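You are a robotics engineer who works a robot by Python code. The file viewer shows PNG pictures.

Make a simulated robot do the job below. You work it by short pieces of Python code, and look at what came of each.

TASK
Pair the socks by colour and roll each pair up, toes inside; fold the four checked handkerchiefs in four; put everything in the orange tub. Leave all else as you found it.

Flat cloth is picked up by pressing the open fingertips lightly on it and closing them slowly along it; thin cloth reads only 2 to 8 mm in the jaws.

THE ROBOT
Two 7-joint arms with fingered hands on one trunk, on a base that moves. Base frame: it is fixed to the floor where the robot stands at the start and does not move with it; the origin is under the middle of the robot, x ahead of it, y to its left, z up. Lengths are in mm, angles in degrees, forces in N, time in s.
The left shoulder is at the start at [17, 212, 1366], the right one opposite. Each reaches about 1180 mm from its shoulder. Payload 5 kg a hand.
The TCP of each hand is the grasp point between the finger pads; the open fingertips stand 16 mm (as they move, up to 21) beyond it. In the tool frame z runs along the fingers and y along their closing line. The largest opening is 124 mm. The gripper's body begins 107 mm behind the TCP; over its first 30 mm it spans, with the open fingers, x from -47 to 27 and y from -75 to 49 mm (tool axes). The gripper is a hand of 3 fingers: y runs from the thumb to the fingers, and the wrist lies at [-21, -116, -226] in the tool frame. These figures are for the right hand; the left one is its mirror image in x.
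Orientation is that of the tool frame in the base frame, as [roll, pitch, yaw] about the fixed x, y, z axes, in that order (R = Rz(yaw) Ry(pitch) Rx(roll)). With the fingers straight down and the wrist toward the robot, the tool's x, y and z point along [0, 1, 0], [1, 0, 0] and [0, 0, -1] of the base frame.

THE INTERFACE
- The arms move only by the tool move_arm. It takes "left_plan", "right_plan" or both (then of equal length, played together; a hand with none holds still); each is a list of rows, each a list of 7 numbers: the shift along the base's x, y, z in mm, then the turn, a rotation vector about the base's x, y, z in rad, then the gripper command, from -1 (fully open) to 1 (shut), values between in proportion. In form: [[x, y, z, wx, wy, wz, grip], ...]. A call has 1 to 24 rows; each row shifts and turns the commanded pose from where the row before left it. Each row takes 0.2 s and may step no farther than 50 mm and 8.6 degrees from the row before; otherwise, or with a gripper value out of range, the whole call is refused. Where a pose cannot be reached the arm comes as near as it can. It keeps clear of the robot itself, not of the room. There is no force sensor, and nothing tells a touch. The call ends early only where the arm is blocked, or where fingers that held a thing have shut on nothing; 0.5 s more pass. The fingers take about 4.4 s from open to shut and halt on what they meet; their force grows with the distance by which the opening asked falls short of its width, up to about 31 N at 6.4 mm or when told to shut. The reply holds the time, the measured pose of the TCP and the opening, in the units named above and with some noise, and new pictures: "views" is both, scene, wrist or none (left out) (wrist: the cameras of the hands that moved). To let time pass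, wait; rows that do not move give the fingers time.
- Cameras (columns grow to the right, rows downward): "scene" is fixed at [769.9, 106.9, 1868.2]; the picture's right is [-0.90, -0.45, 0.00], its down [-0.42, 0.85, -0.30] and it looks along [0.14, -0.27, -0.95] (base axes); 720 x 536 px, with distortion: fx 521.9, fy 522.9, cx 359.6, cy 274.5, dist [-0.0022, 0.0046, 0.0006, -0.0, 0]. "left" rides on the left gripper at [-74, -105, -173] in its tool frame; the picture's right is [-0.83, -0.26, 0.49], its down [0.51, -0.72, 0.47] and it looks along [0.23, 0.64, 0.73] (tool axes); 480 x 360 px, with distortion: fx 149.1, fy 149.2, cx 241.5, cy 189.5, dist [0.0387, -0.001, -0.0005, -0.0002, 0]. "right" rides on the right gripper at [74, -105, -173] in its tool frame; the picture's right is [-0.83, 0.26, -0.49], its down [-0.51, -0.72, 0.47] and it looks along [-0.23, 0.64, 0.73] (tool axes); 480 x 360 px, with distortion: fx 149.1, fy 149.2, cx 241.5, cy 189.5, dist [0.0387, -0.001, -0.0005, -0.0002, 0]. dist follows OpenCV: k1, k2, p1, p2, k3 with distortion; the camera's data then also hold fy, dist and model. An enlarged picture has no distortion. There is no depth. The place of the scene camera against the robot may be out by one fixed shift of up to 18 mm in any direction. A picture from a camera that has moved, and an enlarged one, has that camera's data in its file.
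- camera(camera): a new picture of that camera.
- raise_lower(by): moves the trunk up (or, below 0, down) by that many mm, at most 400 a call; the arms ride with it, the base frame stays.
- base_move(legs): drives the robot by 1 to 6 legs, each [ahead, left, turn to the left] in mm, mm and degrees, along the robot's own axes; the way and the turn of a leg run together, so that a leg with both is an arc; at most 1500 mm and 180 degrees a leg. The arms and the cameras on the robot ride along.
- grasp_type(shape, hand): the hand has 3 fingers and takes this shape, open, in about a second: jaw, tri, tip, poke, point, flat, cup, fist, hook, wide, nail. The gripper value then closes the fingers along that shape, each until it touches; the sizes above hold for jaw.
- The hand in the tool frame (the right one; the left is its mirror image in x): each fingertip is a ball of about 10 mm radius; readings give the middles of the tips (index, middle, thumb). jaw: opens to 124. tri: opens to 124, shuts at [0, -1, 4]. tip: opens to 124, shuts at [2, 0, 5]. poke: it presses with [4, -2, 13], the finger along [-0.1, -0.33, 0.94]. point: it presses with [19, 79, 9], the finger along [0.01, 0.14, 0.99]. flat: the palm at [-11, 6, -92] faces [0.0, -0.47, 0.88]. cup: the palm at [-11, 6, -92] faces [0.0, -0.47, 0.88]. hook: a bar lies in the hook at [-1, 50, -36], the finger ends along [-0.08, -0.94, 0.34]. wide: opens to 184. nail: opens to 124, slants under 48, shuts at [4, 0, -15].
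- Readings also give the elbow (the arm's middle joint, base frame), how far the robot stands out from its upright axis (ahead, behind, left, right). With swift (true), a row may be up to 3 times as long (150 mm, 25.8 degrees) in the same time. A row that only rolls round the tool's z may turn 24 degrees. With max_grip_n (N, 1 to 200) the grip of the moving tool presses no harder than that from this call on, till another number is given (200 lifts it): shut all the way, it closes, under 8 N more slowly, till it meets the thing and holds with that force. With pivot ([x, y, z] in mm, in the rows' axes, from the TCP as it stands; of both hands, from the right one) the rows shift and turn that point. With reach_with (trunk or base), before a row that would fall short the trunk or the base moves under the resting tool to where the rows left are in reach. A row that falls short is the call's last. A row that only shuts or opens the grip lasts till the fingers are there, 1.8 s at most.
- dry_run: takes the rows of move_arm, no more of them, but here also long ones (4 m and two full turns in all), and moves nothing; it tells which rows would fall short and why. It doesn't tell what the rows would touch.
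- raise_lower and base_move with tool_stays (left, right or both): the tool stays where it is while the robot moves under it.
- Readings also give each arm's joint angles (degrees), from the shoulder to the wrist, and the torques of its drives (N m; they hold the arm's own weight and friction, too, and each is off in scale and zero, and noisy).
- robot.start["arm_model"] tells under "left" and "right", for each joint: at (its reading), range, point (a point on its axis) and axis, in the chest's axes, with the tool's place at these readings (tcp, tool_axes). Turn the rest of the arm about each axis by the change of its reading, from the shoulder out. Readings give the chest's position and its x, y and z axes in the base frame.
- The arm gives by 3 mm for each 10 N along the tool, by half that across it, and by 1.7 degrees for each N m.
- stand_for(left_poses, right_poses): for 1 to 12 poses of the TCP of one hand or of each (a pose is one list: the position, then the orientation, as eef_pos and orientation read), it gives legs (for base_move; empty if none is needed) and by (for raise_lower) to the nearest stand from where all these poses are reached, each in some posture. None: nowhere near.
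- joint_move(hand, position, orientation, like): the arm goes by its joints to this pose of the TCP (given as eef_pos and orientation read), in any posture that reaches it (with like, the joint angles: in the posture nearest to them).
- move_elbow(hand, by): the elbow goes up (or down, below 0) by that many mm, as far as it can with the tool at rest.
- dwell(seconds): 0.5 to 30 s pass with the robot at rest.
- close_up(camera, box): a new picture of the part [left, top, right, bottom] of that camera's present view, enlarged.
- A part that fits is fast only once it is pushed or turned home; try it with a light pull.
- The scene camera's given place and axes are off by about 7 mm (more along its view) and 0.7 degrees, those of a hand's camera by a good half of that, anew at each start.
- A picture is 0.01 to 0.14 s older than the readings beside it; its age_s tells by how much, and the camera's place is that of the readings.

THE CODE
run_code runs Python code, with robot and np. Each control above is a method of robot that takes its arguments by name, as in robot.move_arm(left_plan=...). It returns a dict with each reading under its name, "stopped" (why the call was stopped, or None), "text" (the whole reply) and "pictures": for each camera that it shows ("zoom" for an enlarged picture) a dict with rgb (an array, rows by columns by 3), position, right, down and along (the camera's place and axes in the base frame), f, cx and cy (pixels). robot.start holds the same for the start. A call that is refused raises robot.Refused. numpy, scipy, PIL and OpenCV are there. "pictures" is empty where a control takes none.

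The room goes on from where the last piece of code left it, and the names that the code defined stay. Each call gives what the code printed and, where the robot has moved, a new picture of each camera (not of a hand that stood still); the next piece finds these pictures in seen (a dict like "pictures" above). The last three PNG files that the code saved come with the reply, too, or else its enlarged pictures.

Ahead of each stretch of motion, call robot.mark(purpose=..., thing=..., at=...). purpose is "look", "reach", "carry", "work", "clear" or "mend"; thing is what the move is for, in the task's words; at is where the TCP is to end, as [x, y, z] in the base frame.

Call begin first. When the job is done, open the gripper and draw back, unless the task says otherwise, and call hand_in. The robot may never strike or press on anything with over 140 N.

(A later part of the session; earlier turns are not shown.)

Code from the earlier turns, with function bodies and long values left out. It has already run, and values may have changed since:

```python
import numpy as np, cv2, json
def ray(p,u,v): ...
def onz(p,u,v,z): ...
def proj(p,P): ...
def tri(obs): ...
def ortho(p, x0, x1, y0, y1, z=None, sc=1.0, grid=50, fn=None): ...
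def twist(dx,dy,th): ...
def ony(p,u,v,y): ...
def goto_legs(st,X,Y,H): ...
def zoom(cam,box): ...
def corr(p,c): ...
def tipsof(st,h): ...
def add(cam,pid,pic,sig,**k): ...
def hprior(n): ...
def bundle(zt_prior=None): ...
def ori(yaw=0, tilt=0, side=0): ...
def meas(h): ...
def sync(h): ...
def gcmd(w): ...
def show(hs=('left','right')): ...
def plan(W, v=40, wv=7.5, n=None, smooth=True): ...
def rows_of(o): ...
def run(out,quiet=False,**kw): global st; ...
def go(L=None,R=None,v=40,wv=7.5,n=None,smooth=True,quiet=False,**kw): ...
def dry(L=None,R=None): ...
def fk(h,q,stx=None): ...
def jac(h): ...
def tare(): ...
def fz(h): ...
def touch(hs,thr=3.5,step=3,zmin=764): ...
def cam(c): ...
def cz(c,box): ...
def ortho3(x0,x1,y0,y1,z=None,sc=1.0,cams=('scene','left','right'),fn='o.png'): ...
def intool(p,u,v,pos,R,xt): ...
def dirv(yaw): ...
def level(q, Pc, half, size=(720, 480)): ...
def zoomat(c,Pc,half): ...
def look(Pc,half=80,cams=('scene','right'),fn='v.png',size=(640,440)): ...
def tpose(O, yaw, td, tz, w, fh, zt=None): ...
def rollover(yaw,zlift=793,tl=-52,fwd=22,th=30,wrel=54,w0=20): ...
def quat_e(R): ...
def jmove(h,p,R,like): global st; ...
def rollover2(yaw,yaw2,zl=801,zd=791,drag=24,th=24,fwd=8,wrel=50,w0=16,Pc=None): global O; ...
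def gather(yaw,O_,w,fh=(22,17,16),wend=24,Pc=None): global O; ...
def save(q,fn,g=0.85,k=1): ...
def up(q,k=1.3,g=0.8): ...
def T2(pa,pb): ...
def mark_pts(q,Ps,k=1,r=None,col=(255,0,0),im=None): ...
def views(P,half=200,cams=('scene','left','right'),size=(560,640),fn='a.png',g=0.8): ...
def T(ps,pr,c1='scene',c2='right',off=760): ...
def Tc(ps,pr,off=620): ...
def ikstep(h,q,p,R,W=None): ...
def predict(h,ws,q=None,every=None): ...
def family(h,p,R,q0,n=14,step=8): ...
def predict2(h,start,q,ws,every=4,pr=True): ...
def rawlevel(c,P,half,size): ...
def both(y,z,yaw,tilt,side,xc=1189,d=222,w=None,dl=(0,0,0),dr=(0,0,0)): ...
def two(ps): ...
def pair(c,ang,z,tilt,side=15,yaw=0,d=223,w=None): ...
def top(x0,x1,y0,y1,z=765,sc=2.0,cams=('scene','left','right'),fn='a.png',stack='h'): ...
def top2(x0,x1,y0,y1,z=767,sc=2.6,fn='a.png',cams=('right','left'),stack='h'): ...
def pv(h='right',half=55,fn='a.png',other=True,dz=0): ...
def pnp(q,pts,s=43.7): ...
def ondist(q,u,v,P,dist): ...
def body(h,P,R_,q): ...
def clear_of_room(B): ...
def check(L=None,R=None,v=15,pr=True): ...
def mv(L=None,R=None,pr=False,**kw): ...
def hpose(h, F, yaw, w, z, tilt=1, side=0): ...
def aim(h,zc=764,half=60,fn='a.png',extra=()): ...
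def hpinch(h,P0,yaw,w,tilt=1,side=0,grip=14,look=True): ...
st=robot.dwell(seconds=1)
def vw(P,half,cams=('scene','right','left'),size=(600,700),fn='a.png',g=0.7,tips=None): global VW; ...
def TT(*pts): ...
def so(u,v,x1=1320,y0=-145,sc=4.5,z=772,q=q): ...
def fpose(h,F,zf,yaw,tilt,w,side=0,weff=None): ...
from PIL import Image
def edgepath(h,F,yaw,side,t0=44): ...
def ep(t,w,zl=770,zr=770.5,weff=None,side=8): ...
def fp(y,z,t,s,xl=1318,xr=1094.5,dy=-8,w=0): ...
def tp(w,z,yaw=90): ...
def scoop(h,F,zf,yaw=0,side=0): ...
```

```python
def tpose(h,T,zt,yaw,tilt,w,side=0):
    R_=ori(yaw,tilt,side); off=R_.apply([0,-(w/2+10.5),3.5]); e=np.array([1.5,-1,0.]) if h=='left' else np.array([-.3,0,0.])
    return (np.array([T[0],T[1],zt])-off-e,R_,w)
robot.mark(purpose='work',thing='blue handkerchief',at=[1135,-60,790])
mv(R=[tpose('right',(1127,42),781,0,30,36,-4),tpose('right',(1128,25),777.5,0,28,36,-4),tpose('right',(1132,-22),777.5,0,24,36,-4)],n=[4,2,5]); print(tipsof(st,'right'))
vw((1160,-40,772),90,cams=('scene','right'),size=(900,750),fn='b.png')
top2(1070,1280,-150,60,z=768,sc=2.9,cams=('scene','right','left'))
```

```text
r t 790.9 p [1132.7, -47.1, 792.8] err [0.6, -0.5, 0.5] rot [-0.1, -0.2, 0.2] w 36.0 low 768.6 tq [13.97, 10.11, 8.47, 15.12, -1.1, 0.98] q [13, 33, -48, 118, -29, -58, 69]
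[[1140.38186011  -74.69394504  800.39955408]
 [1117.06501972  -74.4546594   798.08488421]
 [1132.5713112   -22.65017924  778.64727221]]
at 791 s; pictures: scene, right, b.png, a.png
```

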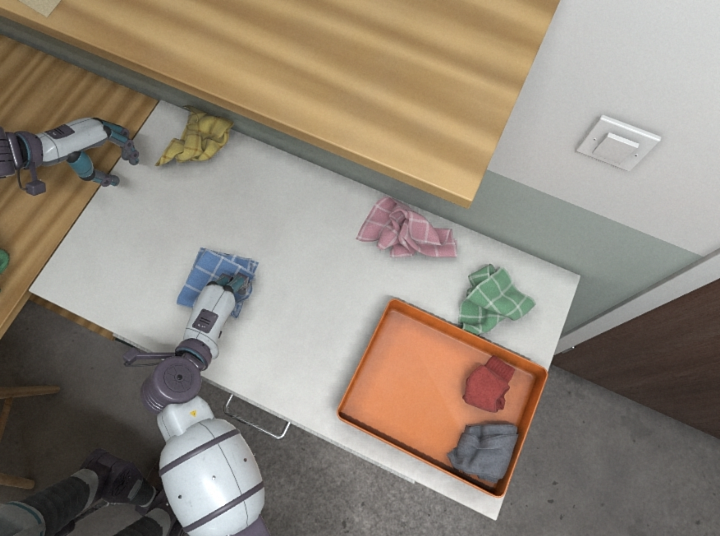

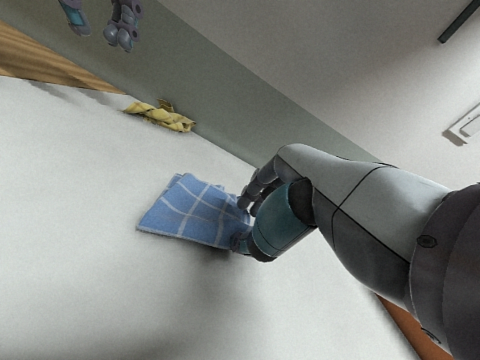

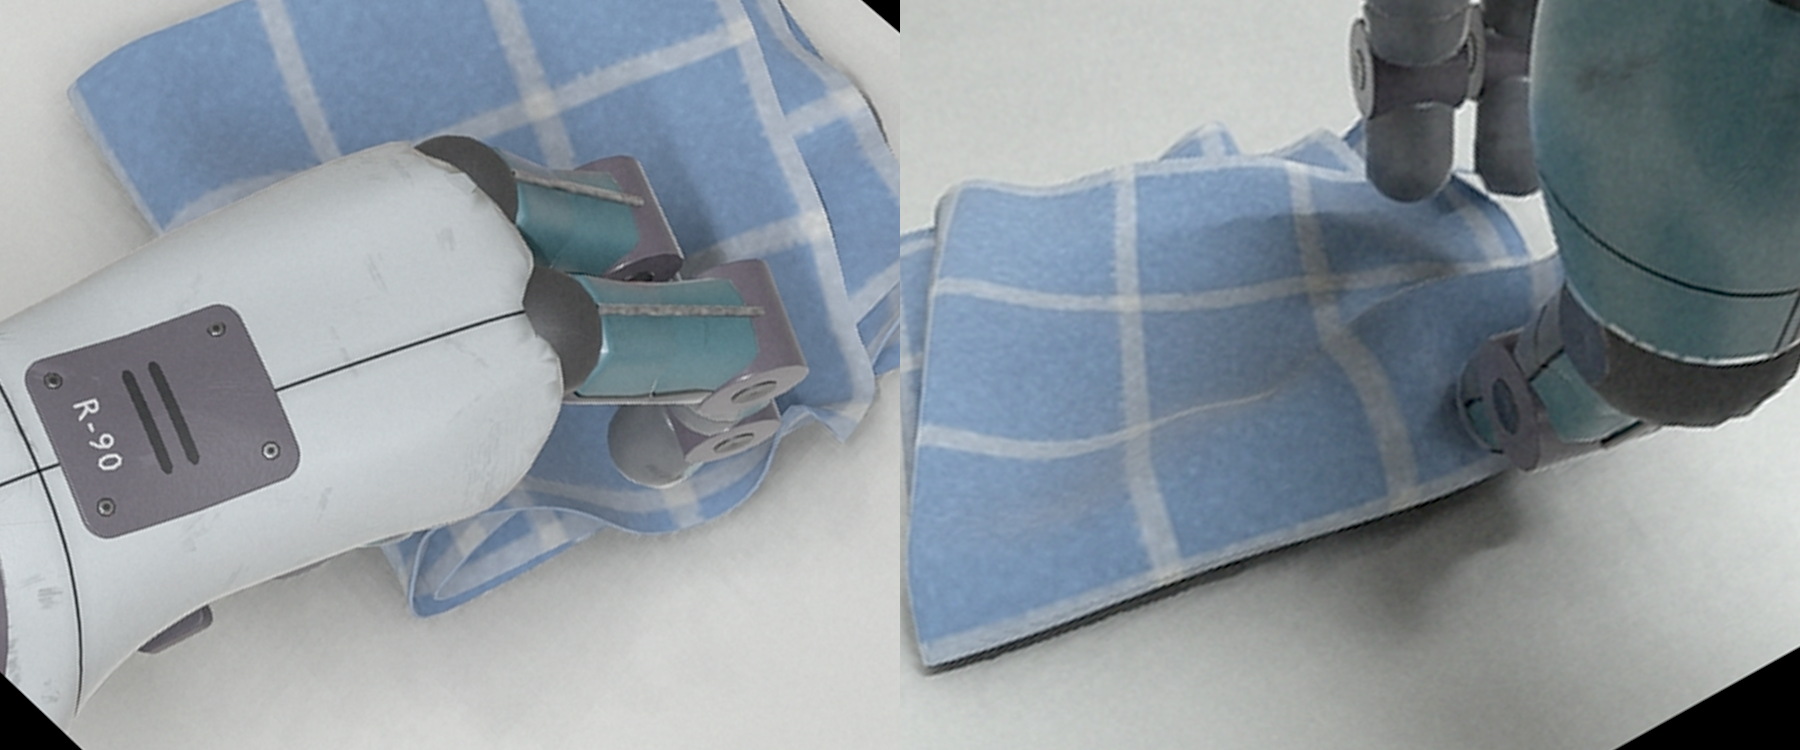

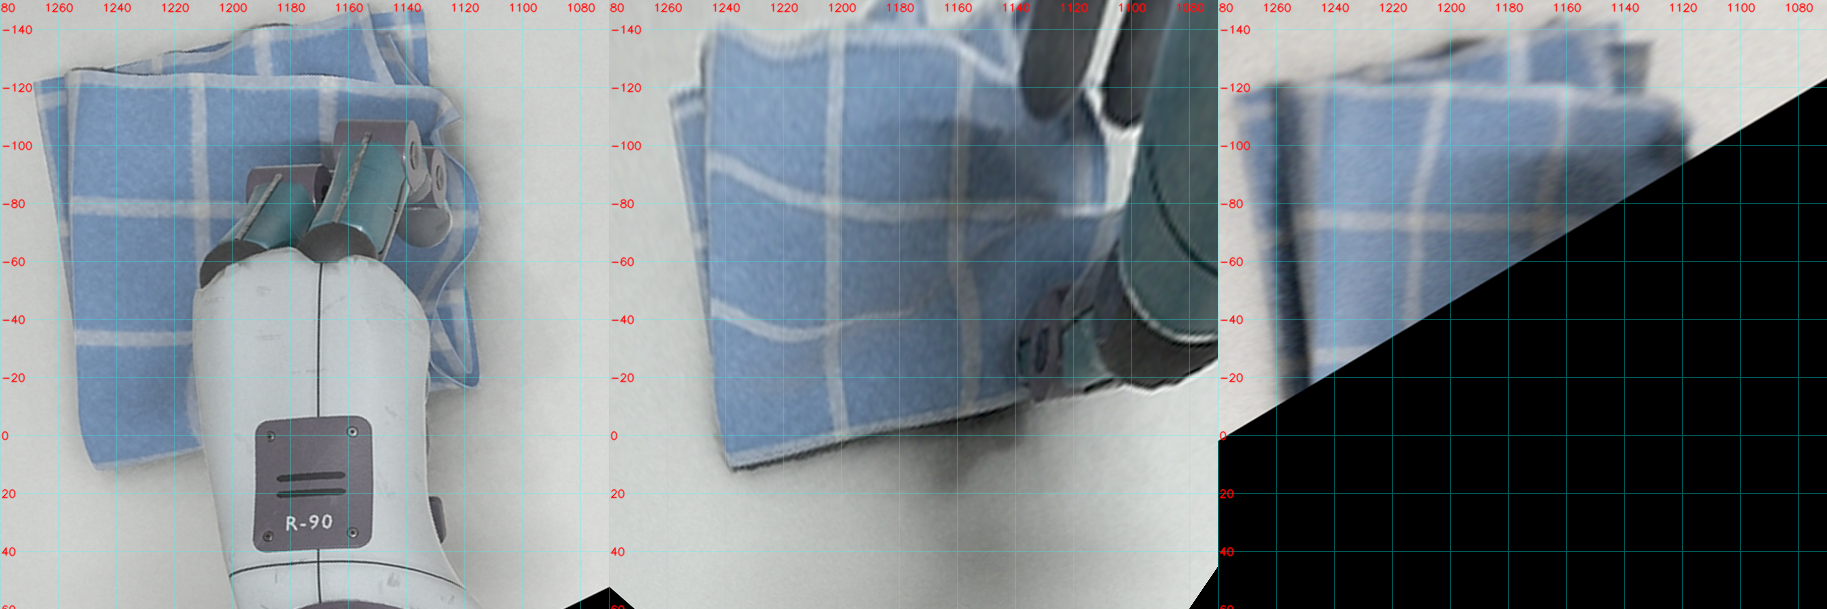

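```python
robot.mark(purpose='reach',thing='blue handkerchief',at=[1170,126,757])
mv(R=[((1140,-42,818),ori(3,18,-3),38),fpose('right',(1181,-38),805,11,-3,38,0)],v=25,quiet=True)
vw((1170,-40,772),90,cams=('scene','right'),size=(900,750),fn='b.png')
top2(1070,1280,-150,60,z=770,sc=2.9,cams=('scene','right','left'))
```

```text
at 793 s; pictures: scene, right, b.png, a.png
```

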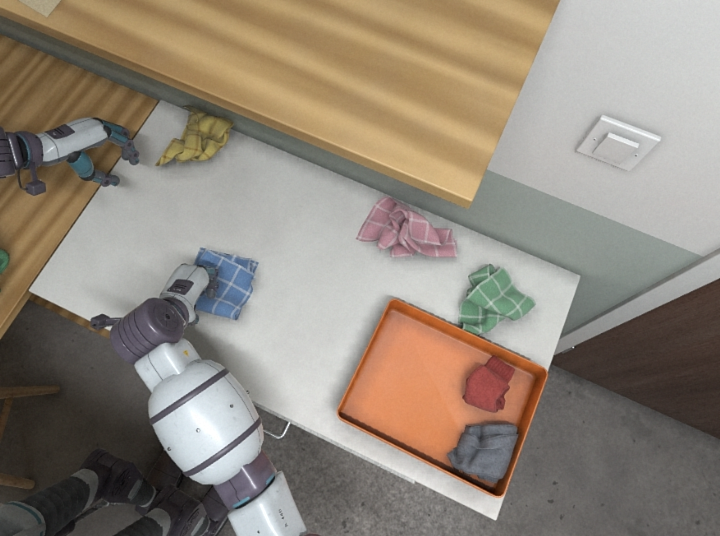

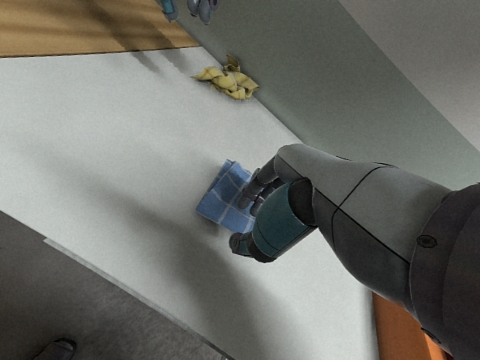

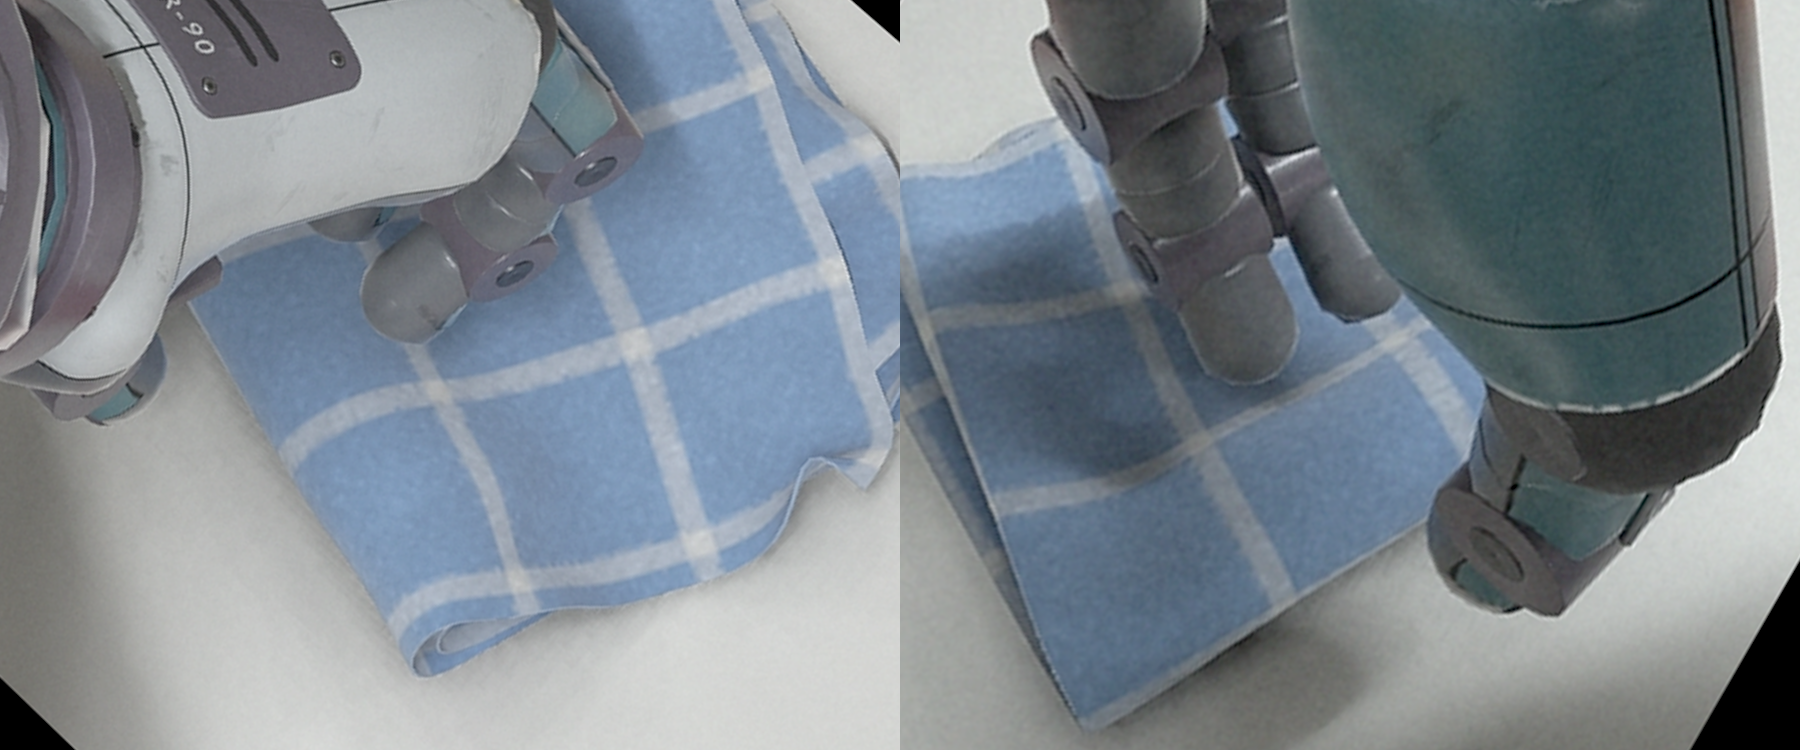

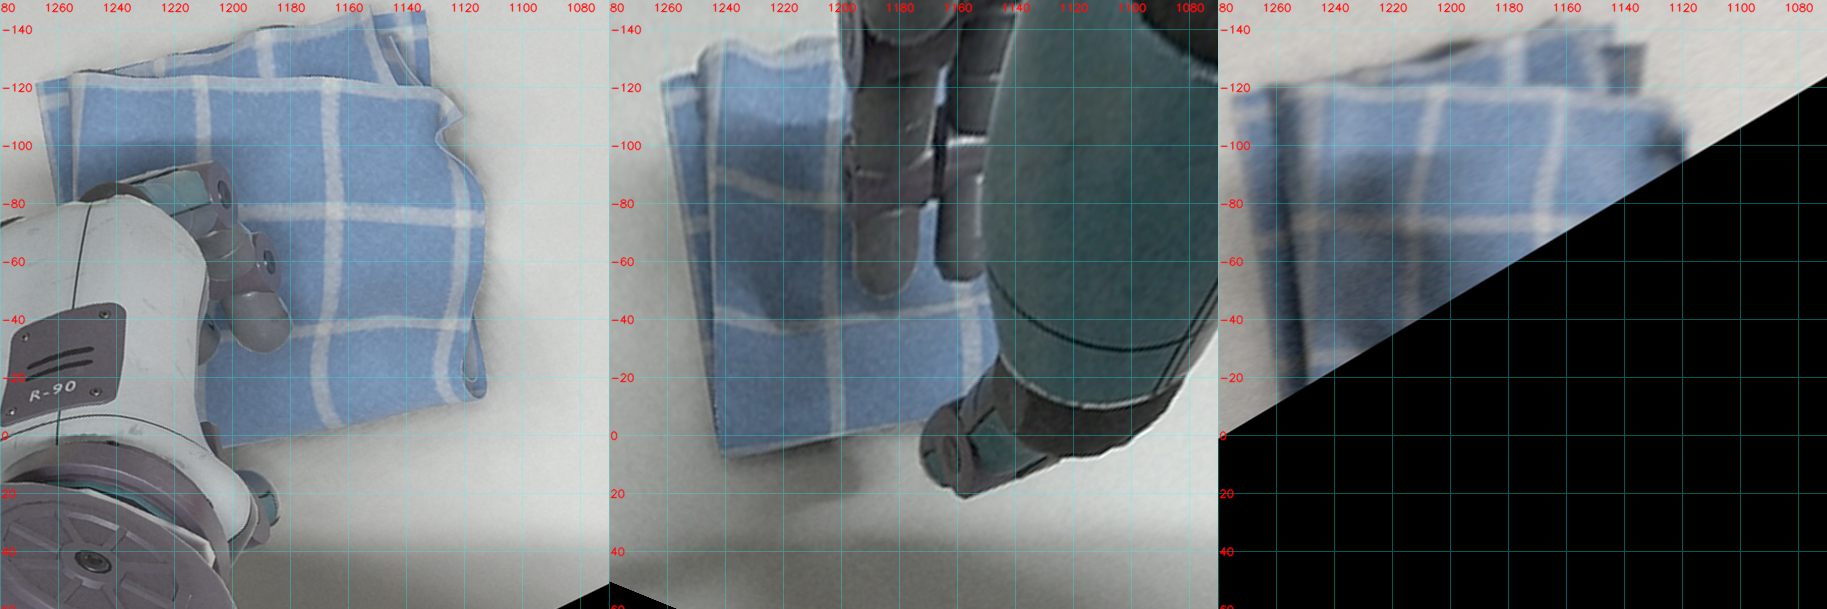

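```python
tare()
go(R=[fpose('right',(1183,-39),773,11,-3,38,0)],v=10); print(fz('right'),tipsof(st,'right'))
mv(R=[fpose('right',(1174,25),771.5,4,-3,38,0),fpose('right',(1170,68),770.5,1,-2,38,0),fpose('right',(1168,90),769.5,0,24,38,0),fpose('right',(1168,109),769,0,49,38,0)],n=[5,3,5,5],pr=True); print(fz('right'),tipsof(st,'right'))
vw((1170,115,762),85,cams=('scene','right'),size=(900,750),fn='c.png')
```

```text
r t 793.9 p [1182.1, -9.4, 780.4] err [0.4, 0.2, 0.9] rot [0.1, 0.1, 0.1] w 38.0 low 764.0 tq [19.56, 5.74, 9.38, 13.89, -0.56, 1.03] q [26, 29, -53, 117, 6, -78, 48]
0.8 [[1194.64180779  -35.46666597  773.96400879]
 [1171.85785005  -39.84045446  774.1097618 ]
 [1176.74852429   19.42302471  779.0828234 ]]
r OK  end [1, 33, -68, 110, -87, -71, 103] margin [67, 52, 79, 16, 77, 30, 69] j6 -85.0 -68.0 step 6.0 err 0.0 room 56
arms apart 202
r t 798.1 p [1172.8, 133.1, 750.7] err [0.5, 1.0, 0.7] rot [-0.1, 0.0, -0.1] w 38.2 low 716.7 tq [1.52, 6.07, 2.78, 15.3, -1.28, -0.49] q [2, 33, -69, 110, -87, -71, 103]
0.5 [[1180.65983071  110.07782221  769.93050678]
 [1156.56079926  110.65378773  769.46688343]
 [1173.12954177  150.02590732  726.73033034]]
at 798 s; pictures: scene, right, c.png
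```

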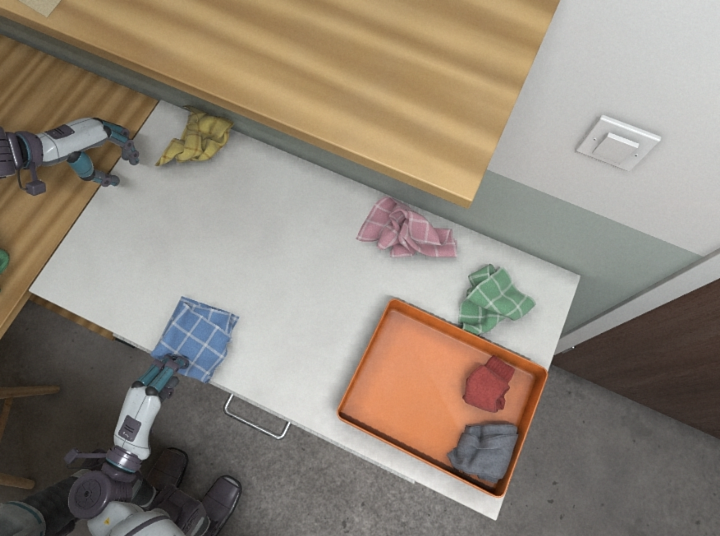

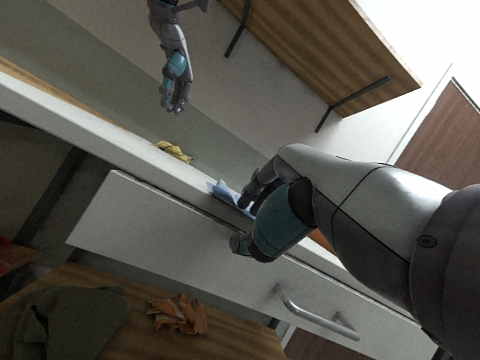

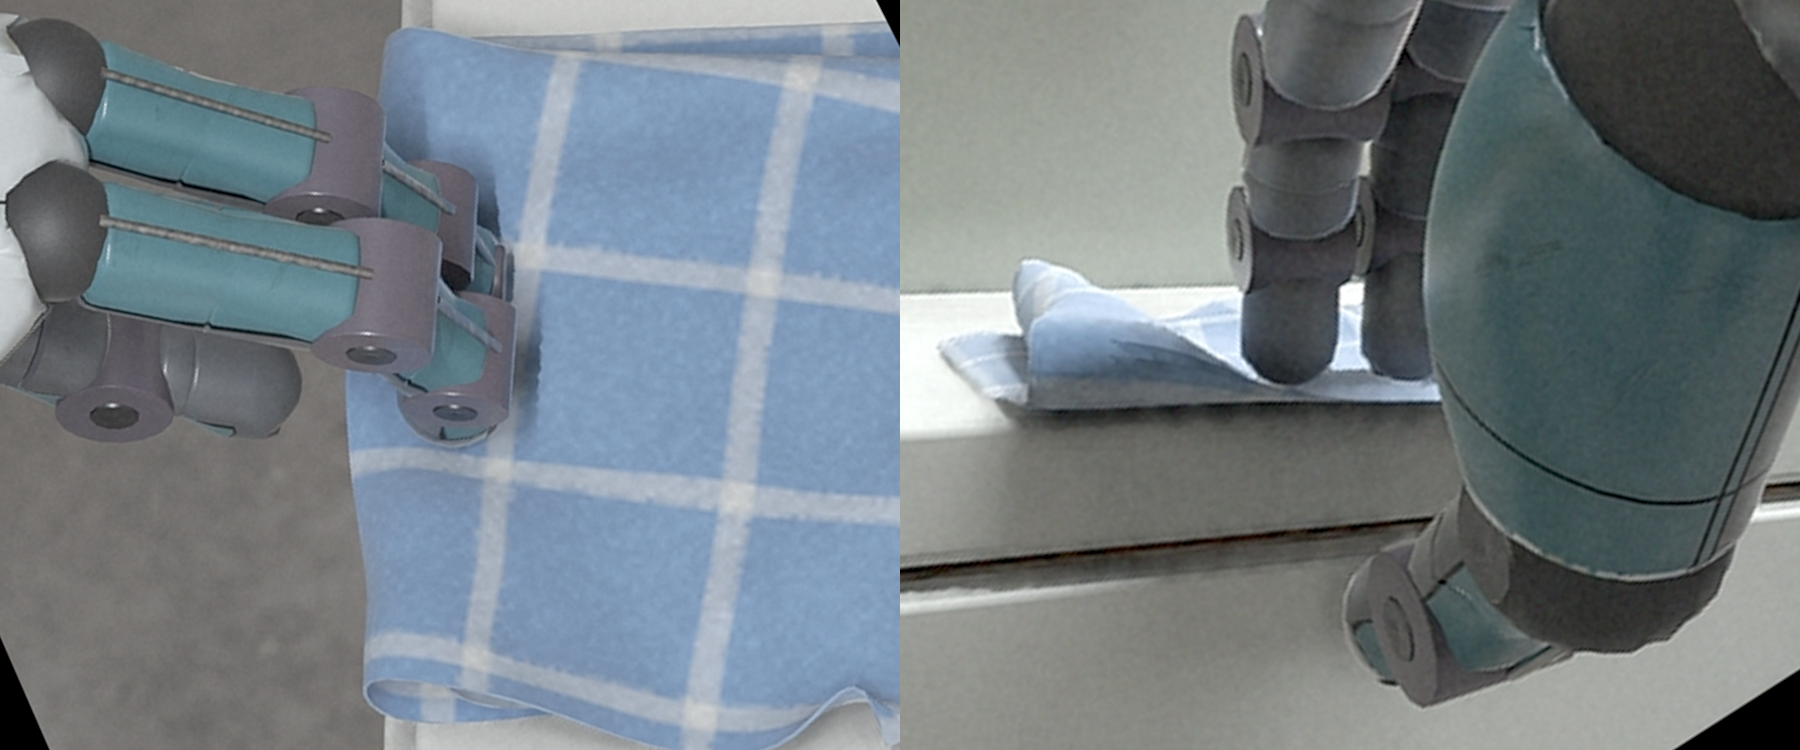

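```python
mv(R=[fpose('right',(1170,108),783,0,48,38,0),fpose('right',(1171,99),783,0,48,38,0),fpose('right',(1171,99),767.5,0,48,38,0),fpose('right',(1171,110),767.5,0,49,38,0)],n=[2,1,3,3]); print(fz('right'),tipsof(st,'right'))
vw((1170,115,762),85,cams=('scene','right'),size=(900,750),fn='b.png')
mv(R=scoop('right',(1171,110),767.8),n=[4,3,3,3],max_grip_n=18); print(st['right_fingertips'])
vw((1170,115,762),85,cams=('scene','right'),size=(900,750),fn='c.png')
```

```text
r t 800.2 p [1176.0, 133.5, 749.7] err [0.7, 0.4, 1.2] rot [0.1, -0.3, -0.2] w 38.5 low 715.8 tq [0.44, 6.69, 2.04, 13.56, -0.64, -0.14] q [1, 32, -68, 110, -87, -71, 103]
3.9 [[1183.71902687  110.39750326  768.89117684]
 [1160.92088868  110.45784635  768.48961301]
 [1176.48456355  150.50843552  725.79145928]]
r t 803.3 p [1175.1, 124.7, 764.9] err [-0.2, 0.4, 1.5] rot [-0.2, -0.2, -0.2] w 0.0 low 744.0 tq [0.6, 6.57, 2.32, 12.91, -0.57, 0.01] q [2, 32, -69, 109, -91, -72, 104]
[[8.7, 10.8, 6.9], [-15.9, 9.5, 6.0], [0.3, -10.1, 4.7]]
at 803 s; pictures: scene, right, b.png, c.png
```

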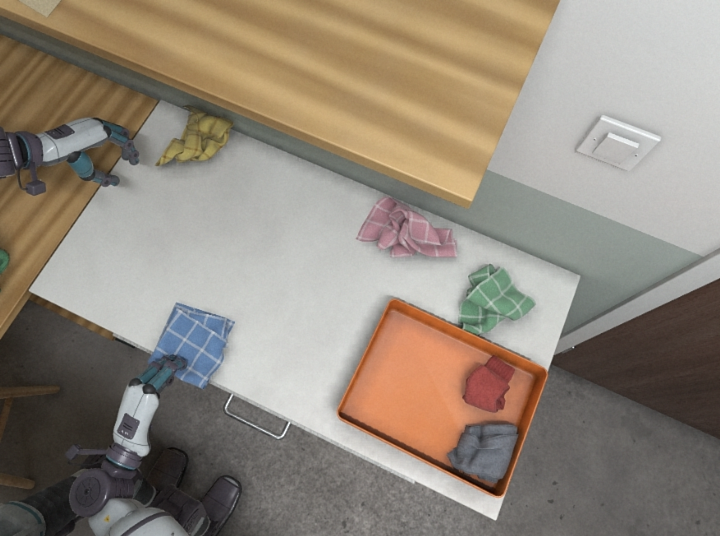

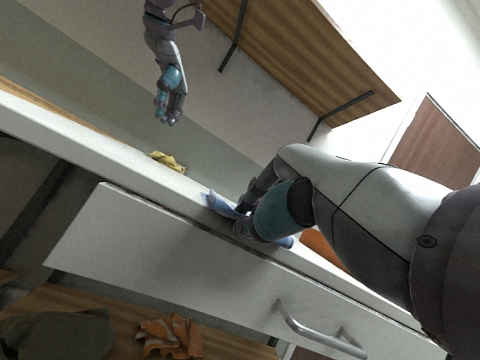

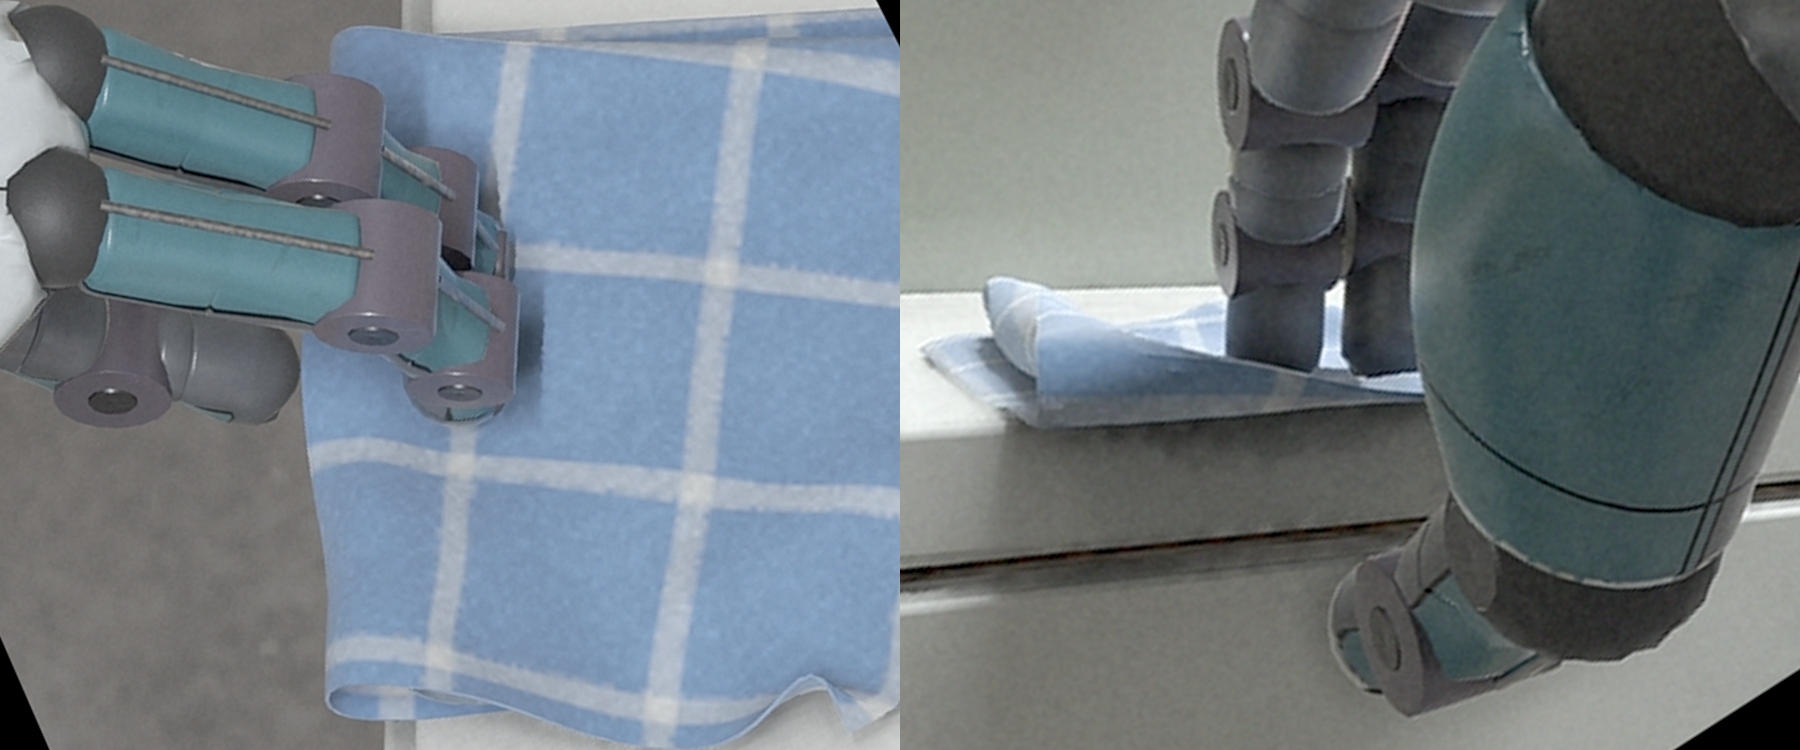

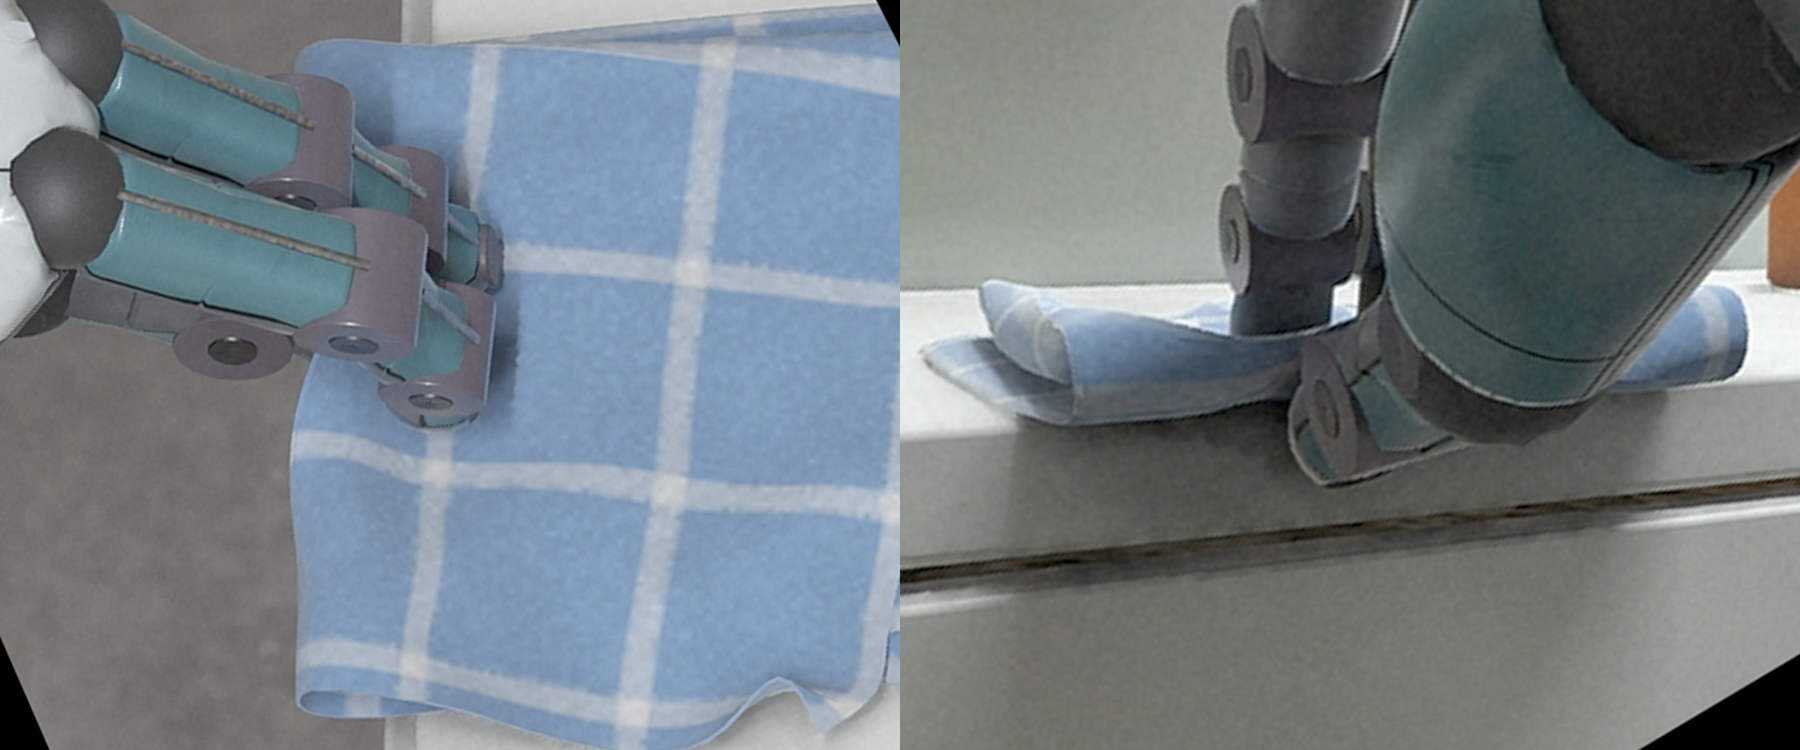

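```python
top2(470,870,-220,110,z=766,sc=2.3,cams=('scene',),fn='a.png'); A=np.array(Image.open('a.png'))
top2(470,870,-220,110,z=831,sc=2.3,cams=('scene',),fn='a.png'); B=np.array(Image.open('a.png'))
Image.fromarray(np.hstack([A,B])).save('a.png')
Rp=[((1175,110,800),ori(0,48,0),0),((1150,40,905),ori(0,42,0),0),((980,-50,970),ori(0,40,0),0),((760,-105,965),ori(0,40,4),0),((730,-112,890),ori(0,40,5),0),((730,-85,830),ori(0,34,5),0),((730,-52,790),ori(0,28,5),0)]
check(R=Rp)
```

```text
r OK  end [3, 72, -39, 110, -40, -37, 108] margin [68, 55, 78, 7, 73, 43, 58] j6 -72.0 -37.0 step 3.3 err 0.0 room 9
arms apart 244
at 803 s; pictures: a.png
```

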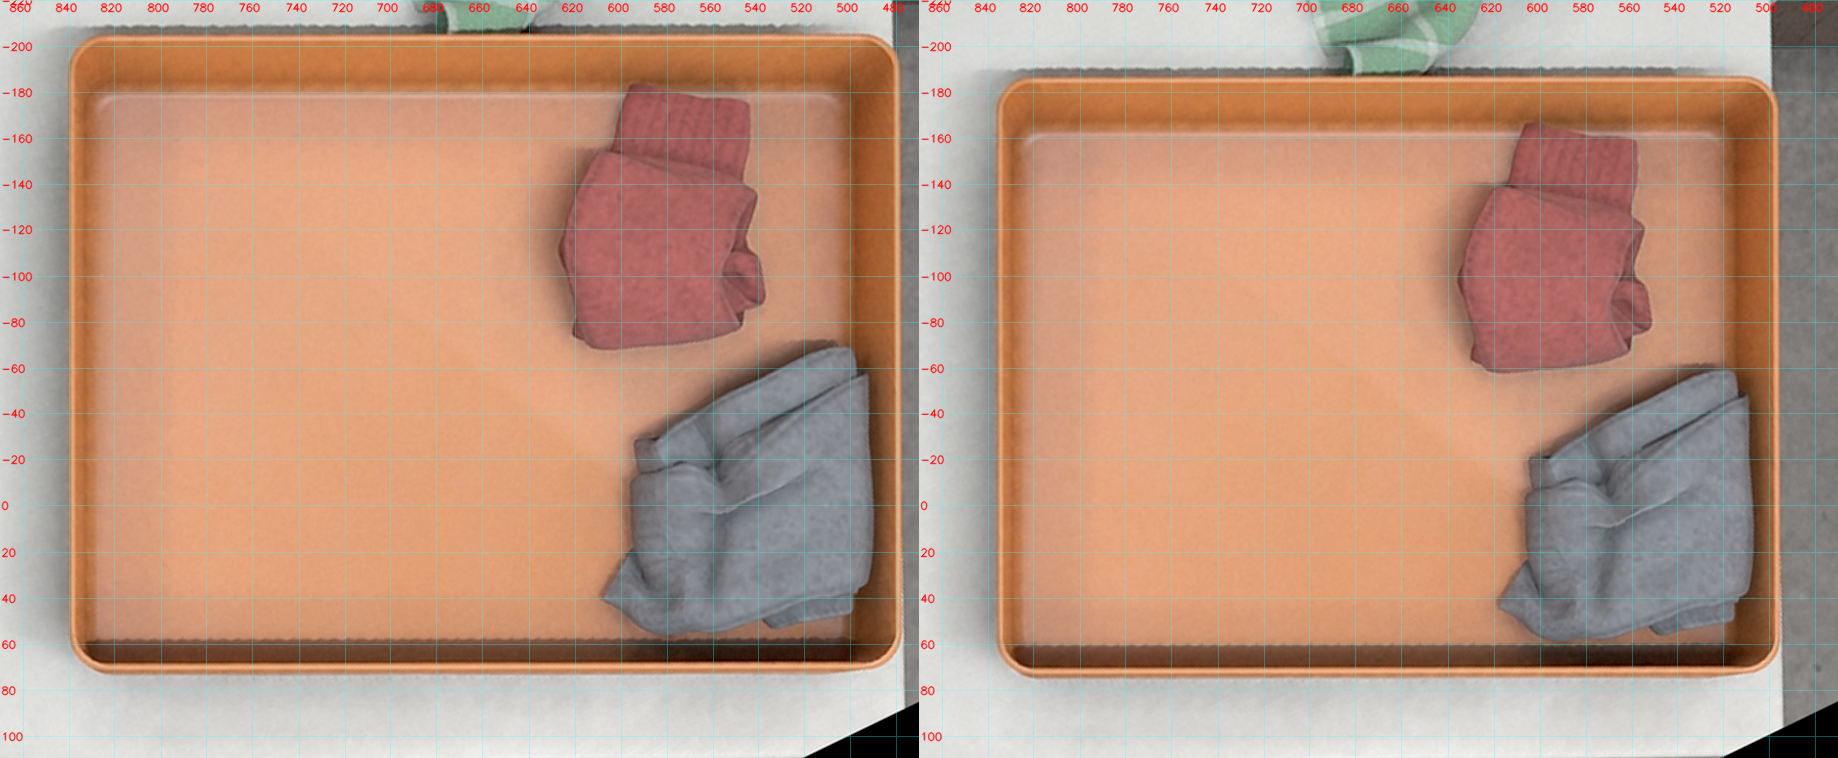

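```python
robot.mark(purpose='carry',thing='blue handkerchief',at=[730,-57,788])
mv(R=[((1175,112,805),ori(0,49,0),0),((1150,55,905),ori(0,44,0),0),((980,-50,968),ori(0,40,0),0),((790,-100,962),ori(0,38,3),0),((735,-108,925),ori(0,38,4),0)],v=32)
vw((735,-135,860),110,cams=('scene','right'),size=(900,750),fn='c.png')
```

```text
r t 808.5 p [734.7, -107.4, 925.0] err [-0.3, 0.6, -0.0] rot [0.1, -0.4, -0.0] w 0.0 low 907.1 tq [14.3, 32.49, 15.39, 6.7, -0.78, -0.86] q [6, 79, -35, 117, -40, -40, 113]
at 810 s; pictures: scene, right, c.png
```

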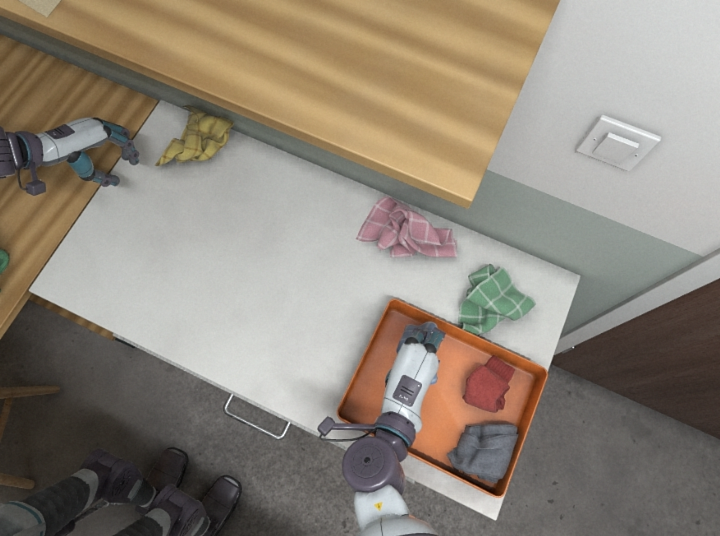

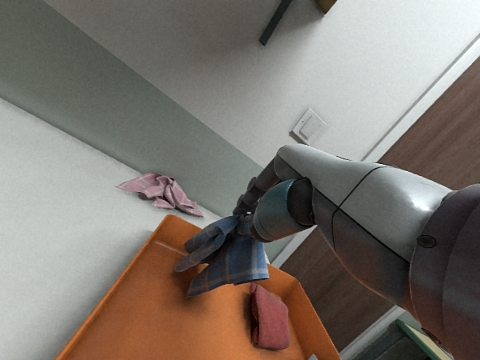

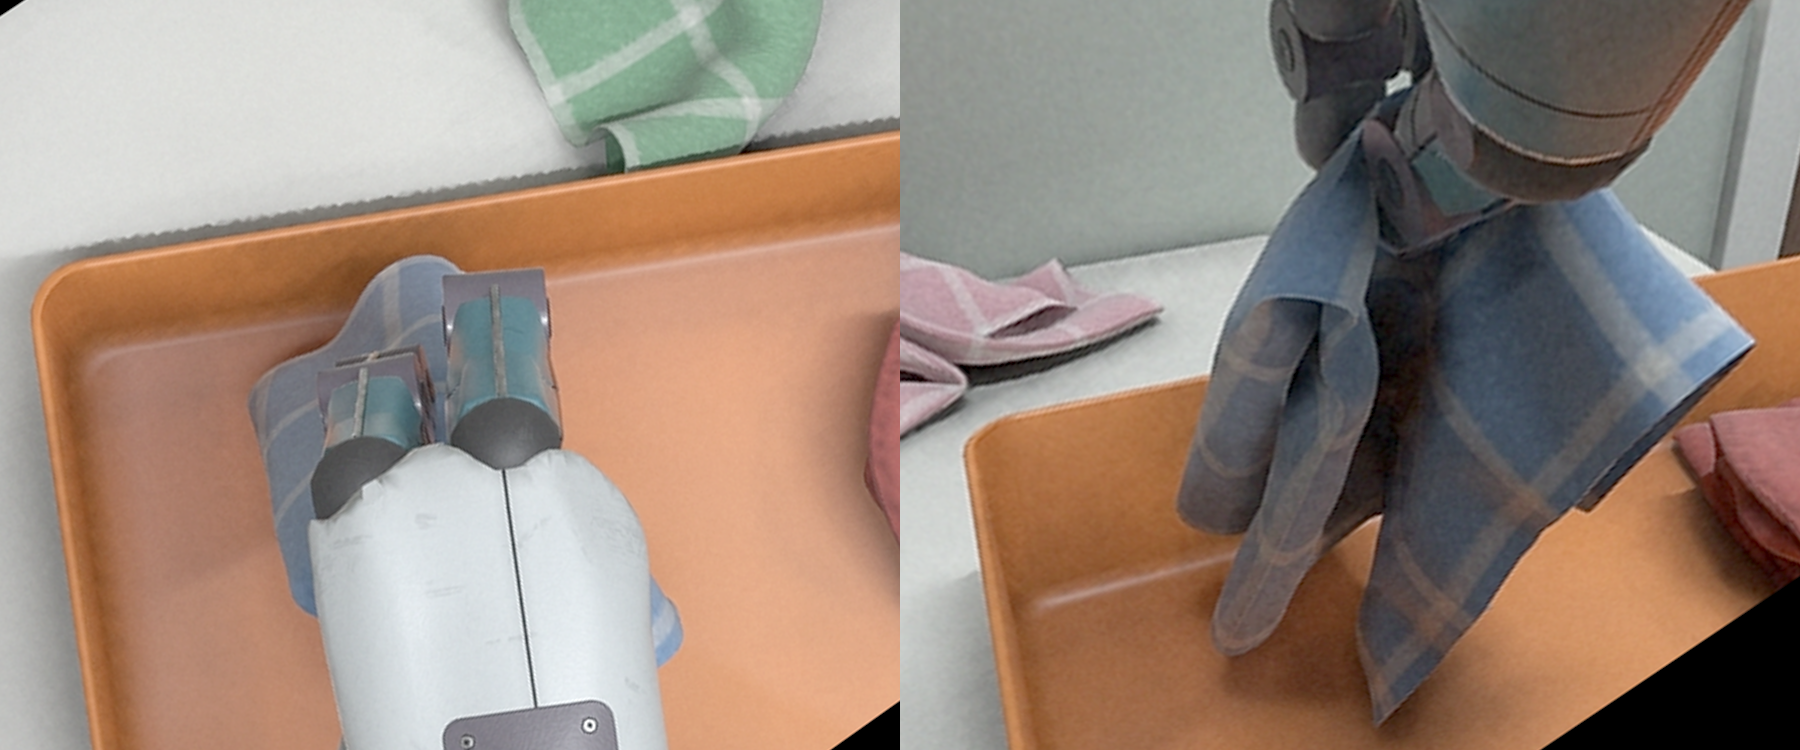

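```python
check(R=[((733,-60,935),ori(0,12,4),0),((730,-25,925),ori(0,-8,4),0),((730,-40,870),ori(0,-14,4),0),((730,-75,820),ori(0,-14,4),0),((730,-100,790),ori(0,-8,4),0)])
mv(R=[((733,-65,935),ori(0,14,4),0),((730,-30,922),ori(0,-10,4),0)],v=20)
robot.dwell(seconds=0.8)
vw((730,-20,860),110,cams=('scene','right'),size=(900,750),fn='c.png')
```

```text
r OK  end [27, 65, -40, 101, 41, -52, 35] margin [72, 59, 107, 21, 113, 56, 60] j6 -59.0 -38.0 step 8.3 err 0.0 room 22
arms apart 561
r t 816.4 p [730.5, -29.8, 922.3] err [0.5, 0.2, 0.3] rot [-0.2, -0.0, -0.2] w 0.0 low 904.3 tq [16.92, 31.16, 16.98, 4.57, -0.35, 0.71] q [25, 82, -37, 119, 51, -56, 42]
at 818 s; pictures: scene, right, c.png
```

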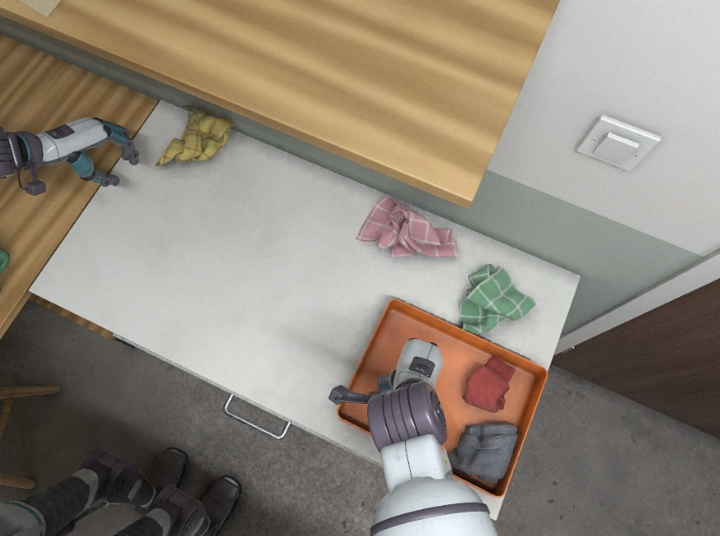

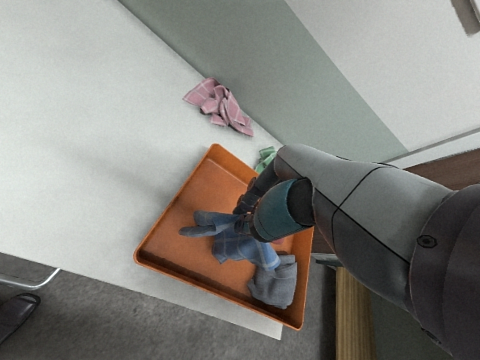

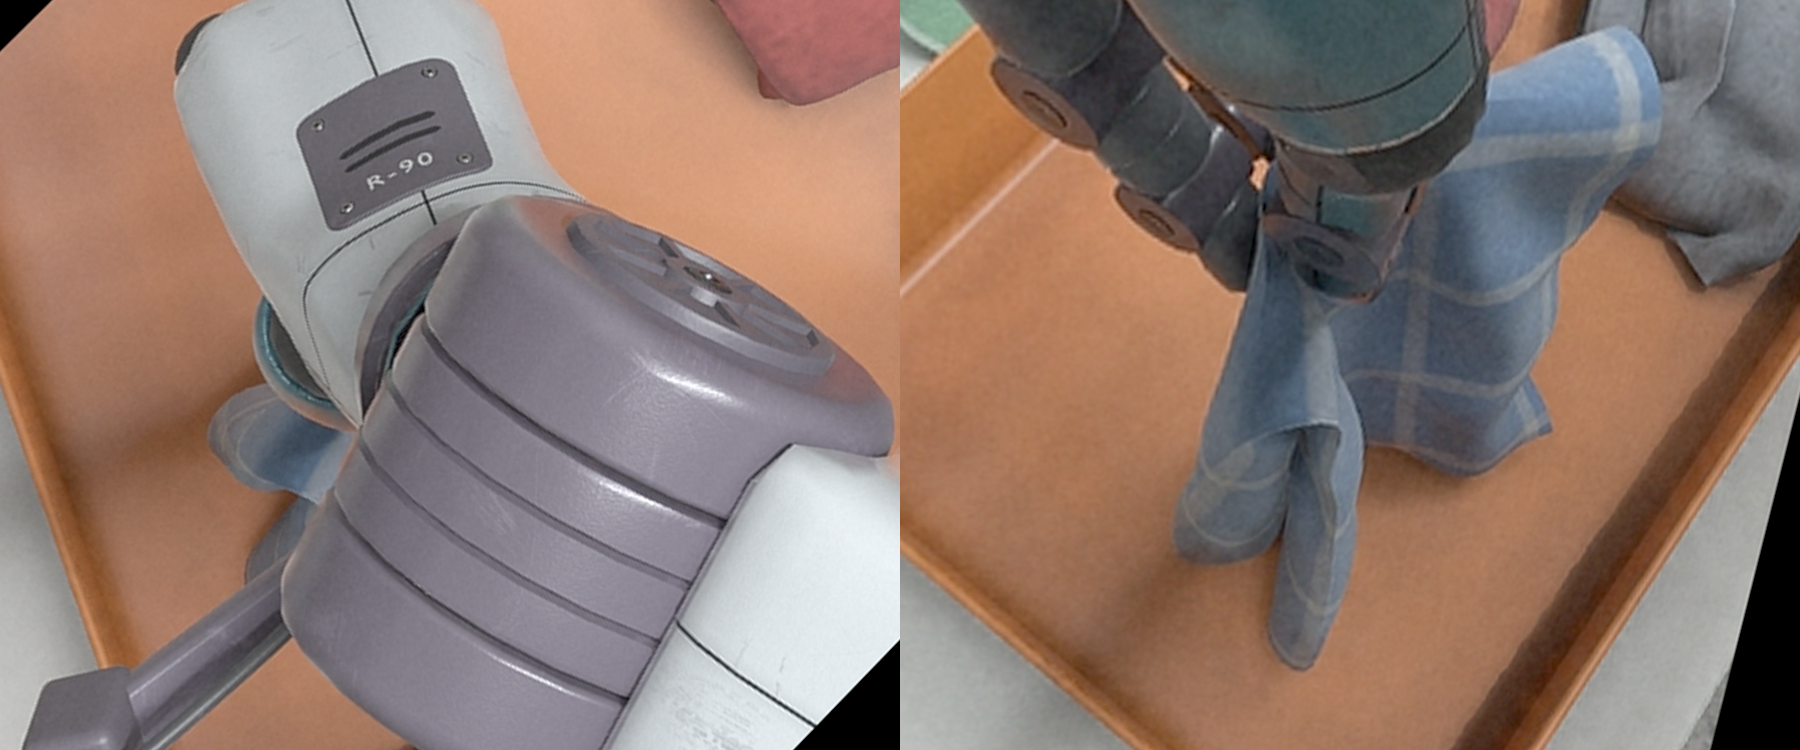

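```python
mv(R=[((730,-14,900),ori(0,-12,4),0),((730,-28,868),ori(0,-16,4),0),((730,-62,830),ori(0,-20,4),0),((730,-98,795),ori(0,-18,4),0)],n=[3,3,4,5],pr=True)
vw((730,-50,785),100,cams=('scene','right'),size=(900,750),fn='c.png')
top2(610,850,-200,80,z=772,sc=2.9,cams=('scene','right'))
```

```text
r OK  end [33, 62, -42, 97, 50, -63, 27] margin [90, 64, 105, 25, 111, 50, 129] j6 -65.0 -55.0 step 2.4 err 0.0 room 19
arms apart 560
r t 821.9 p [730.5, -97.6, 795.4] err [0.5, 0.4, 0.4] rot [0.1, 0.1, 0.1] w 0.0 low 776.1 tq [23.96, 27.3, 16.34, 6.53, -0.1, 0.73] q [33, 62, -41, 97, 50, -63, 27]
at 825 s; pictures: scene, right, c.png, a.png
```

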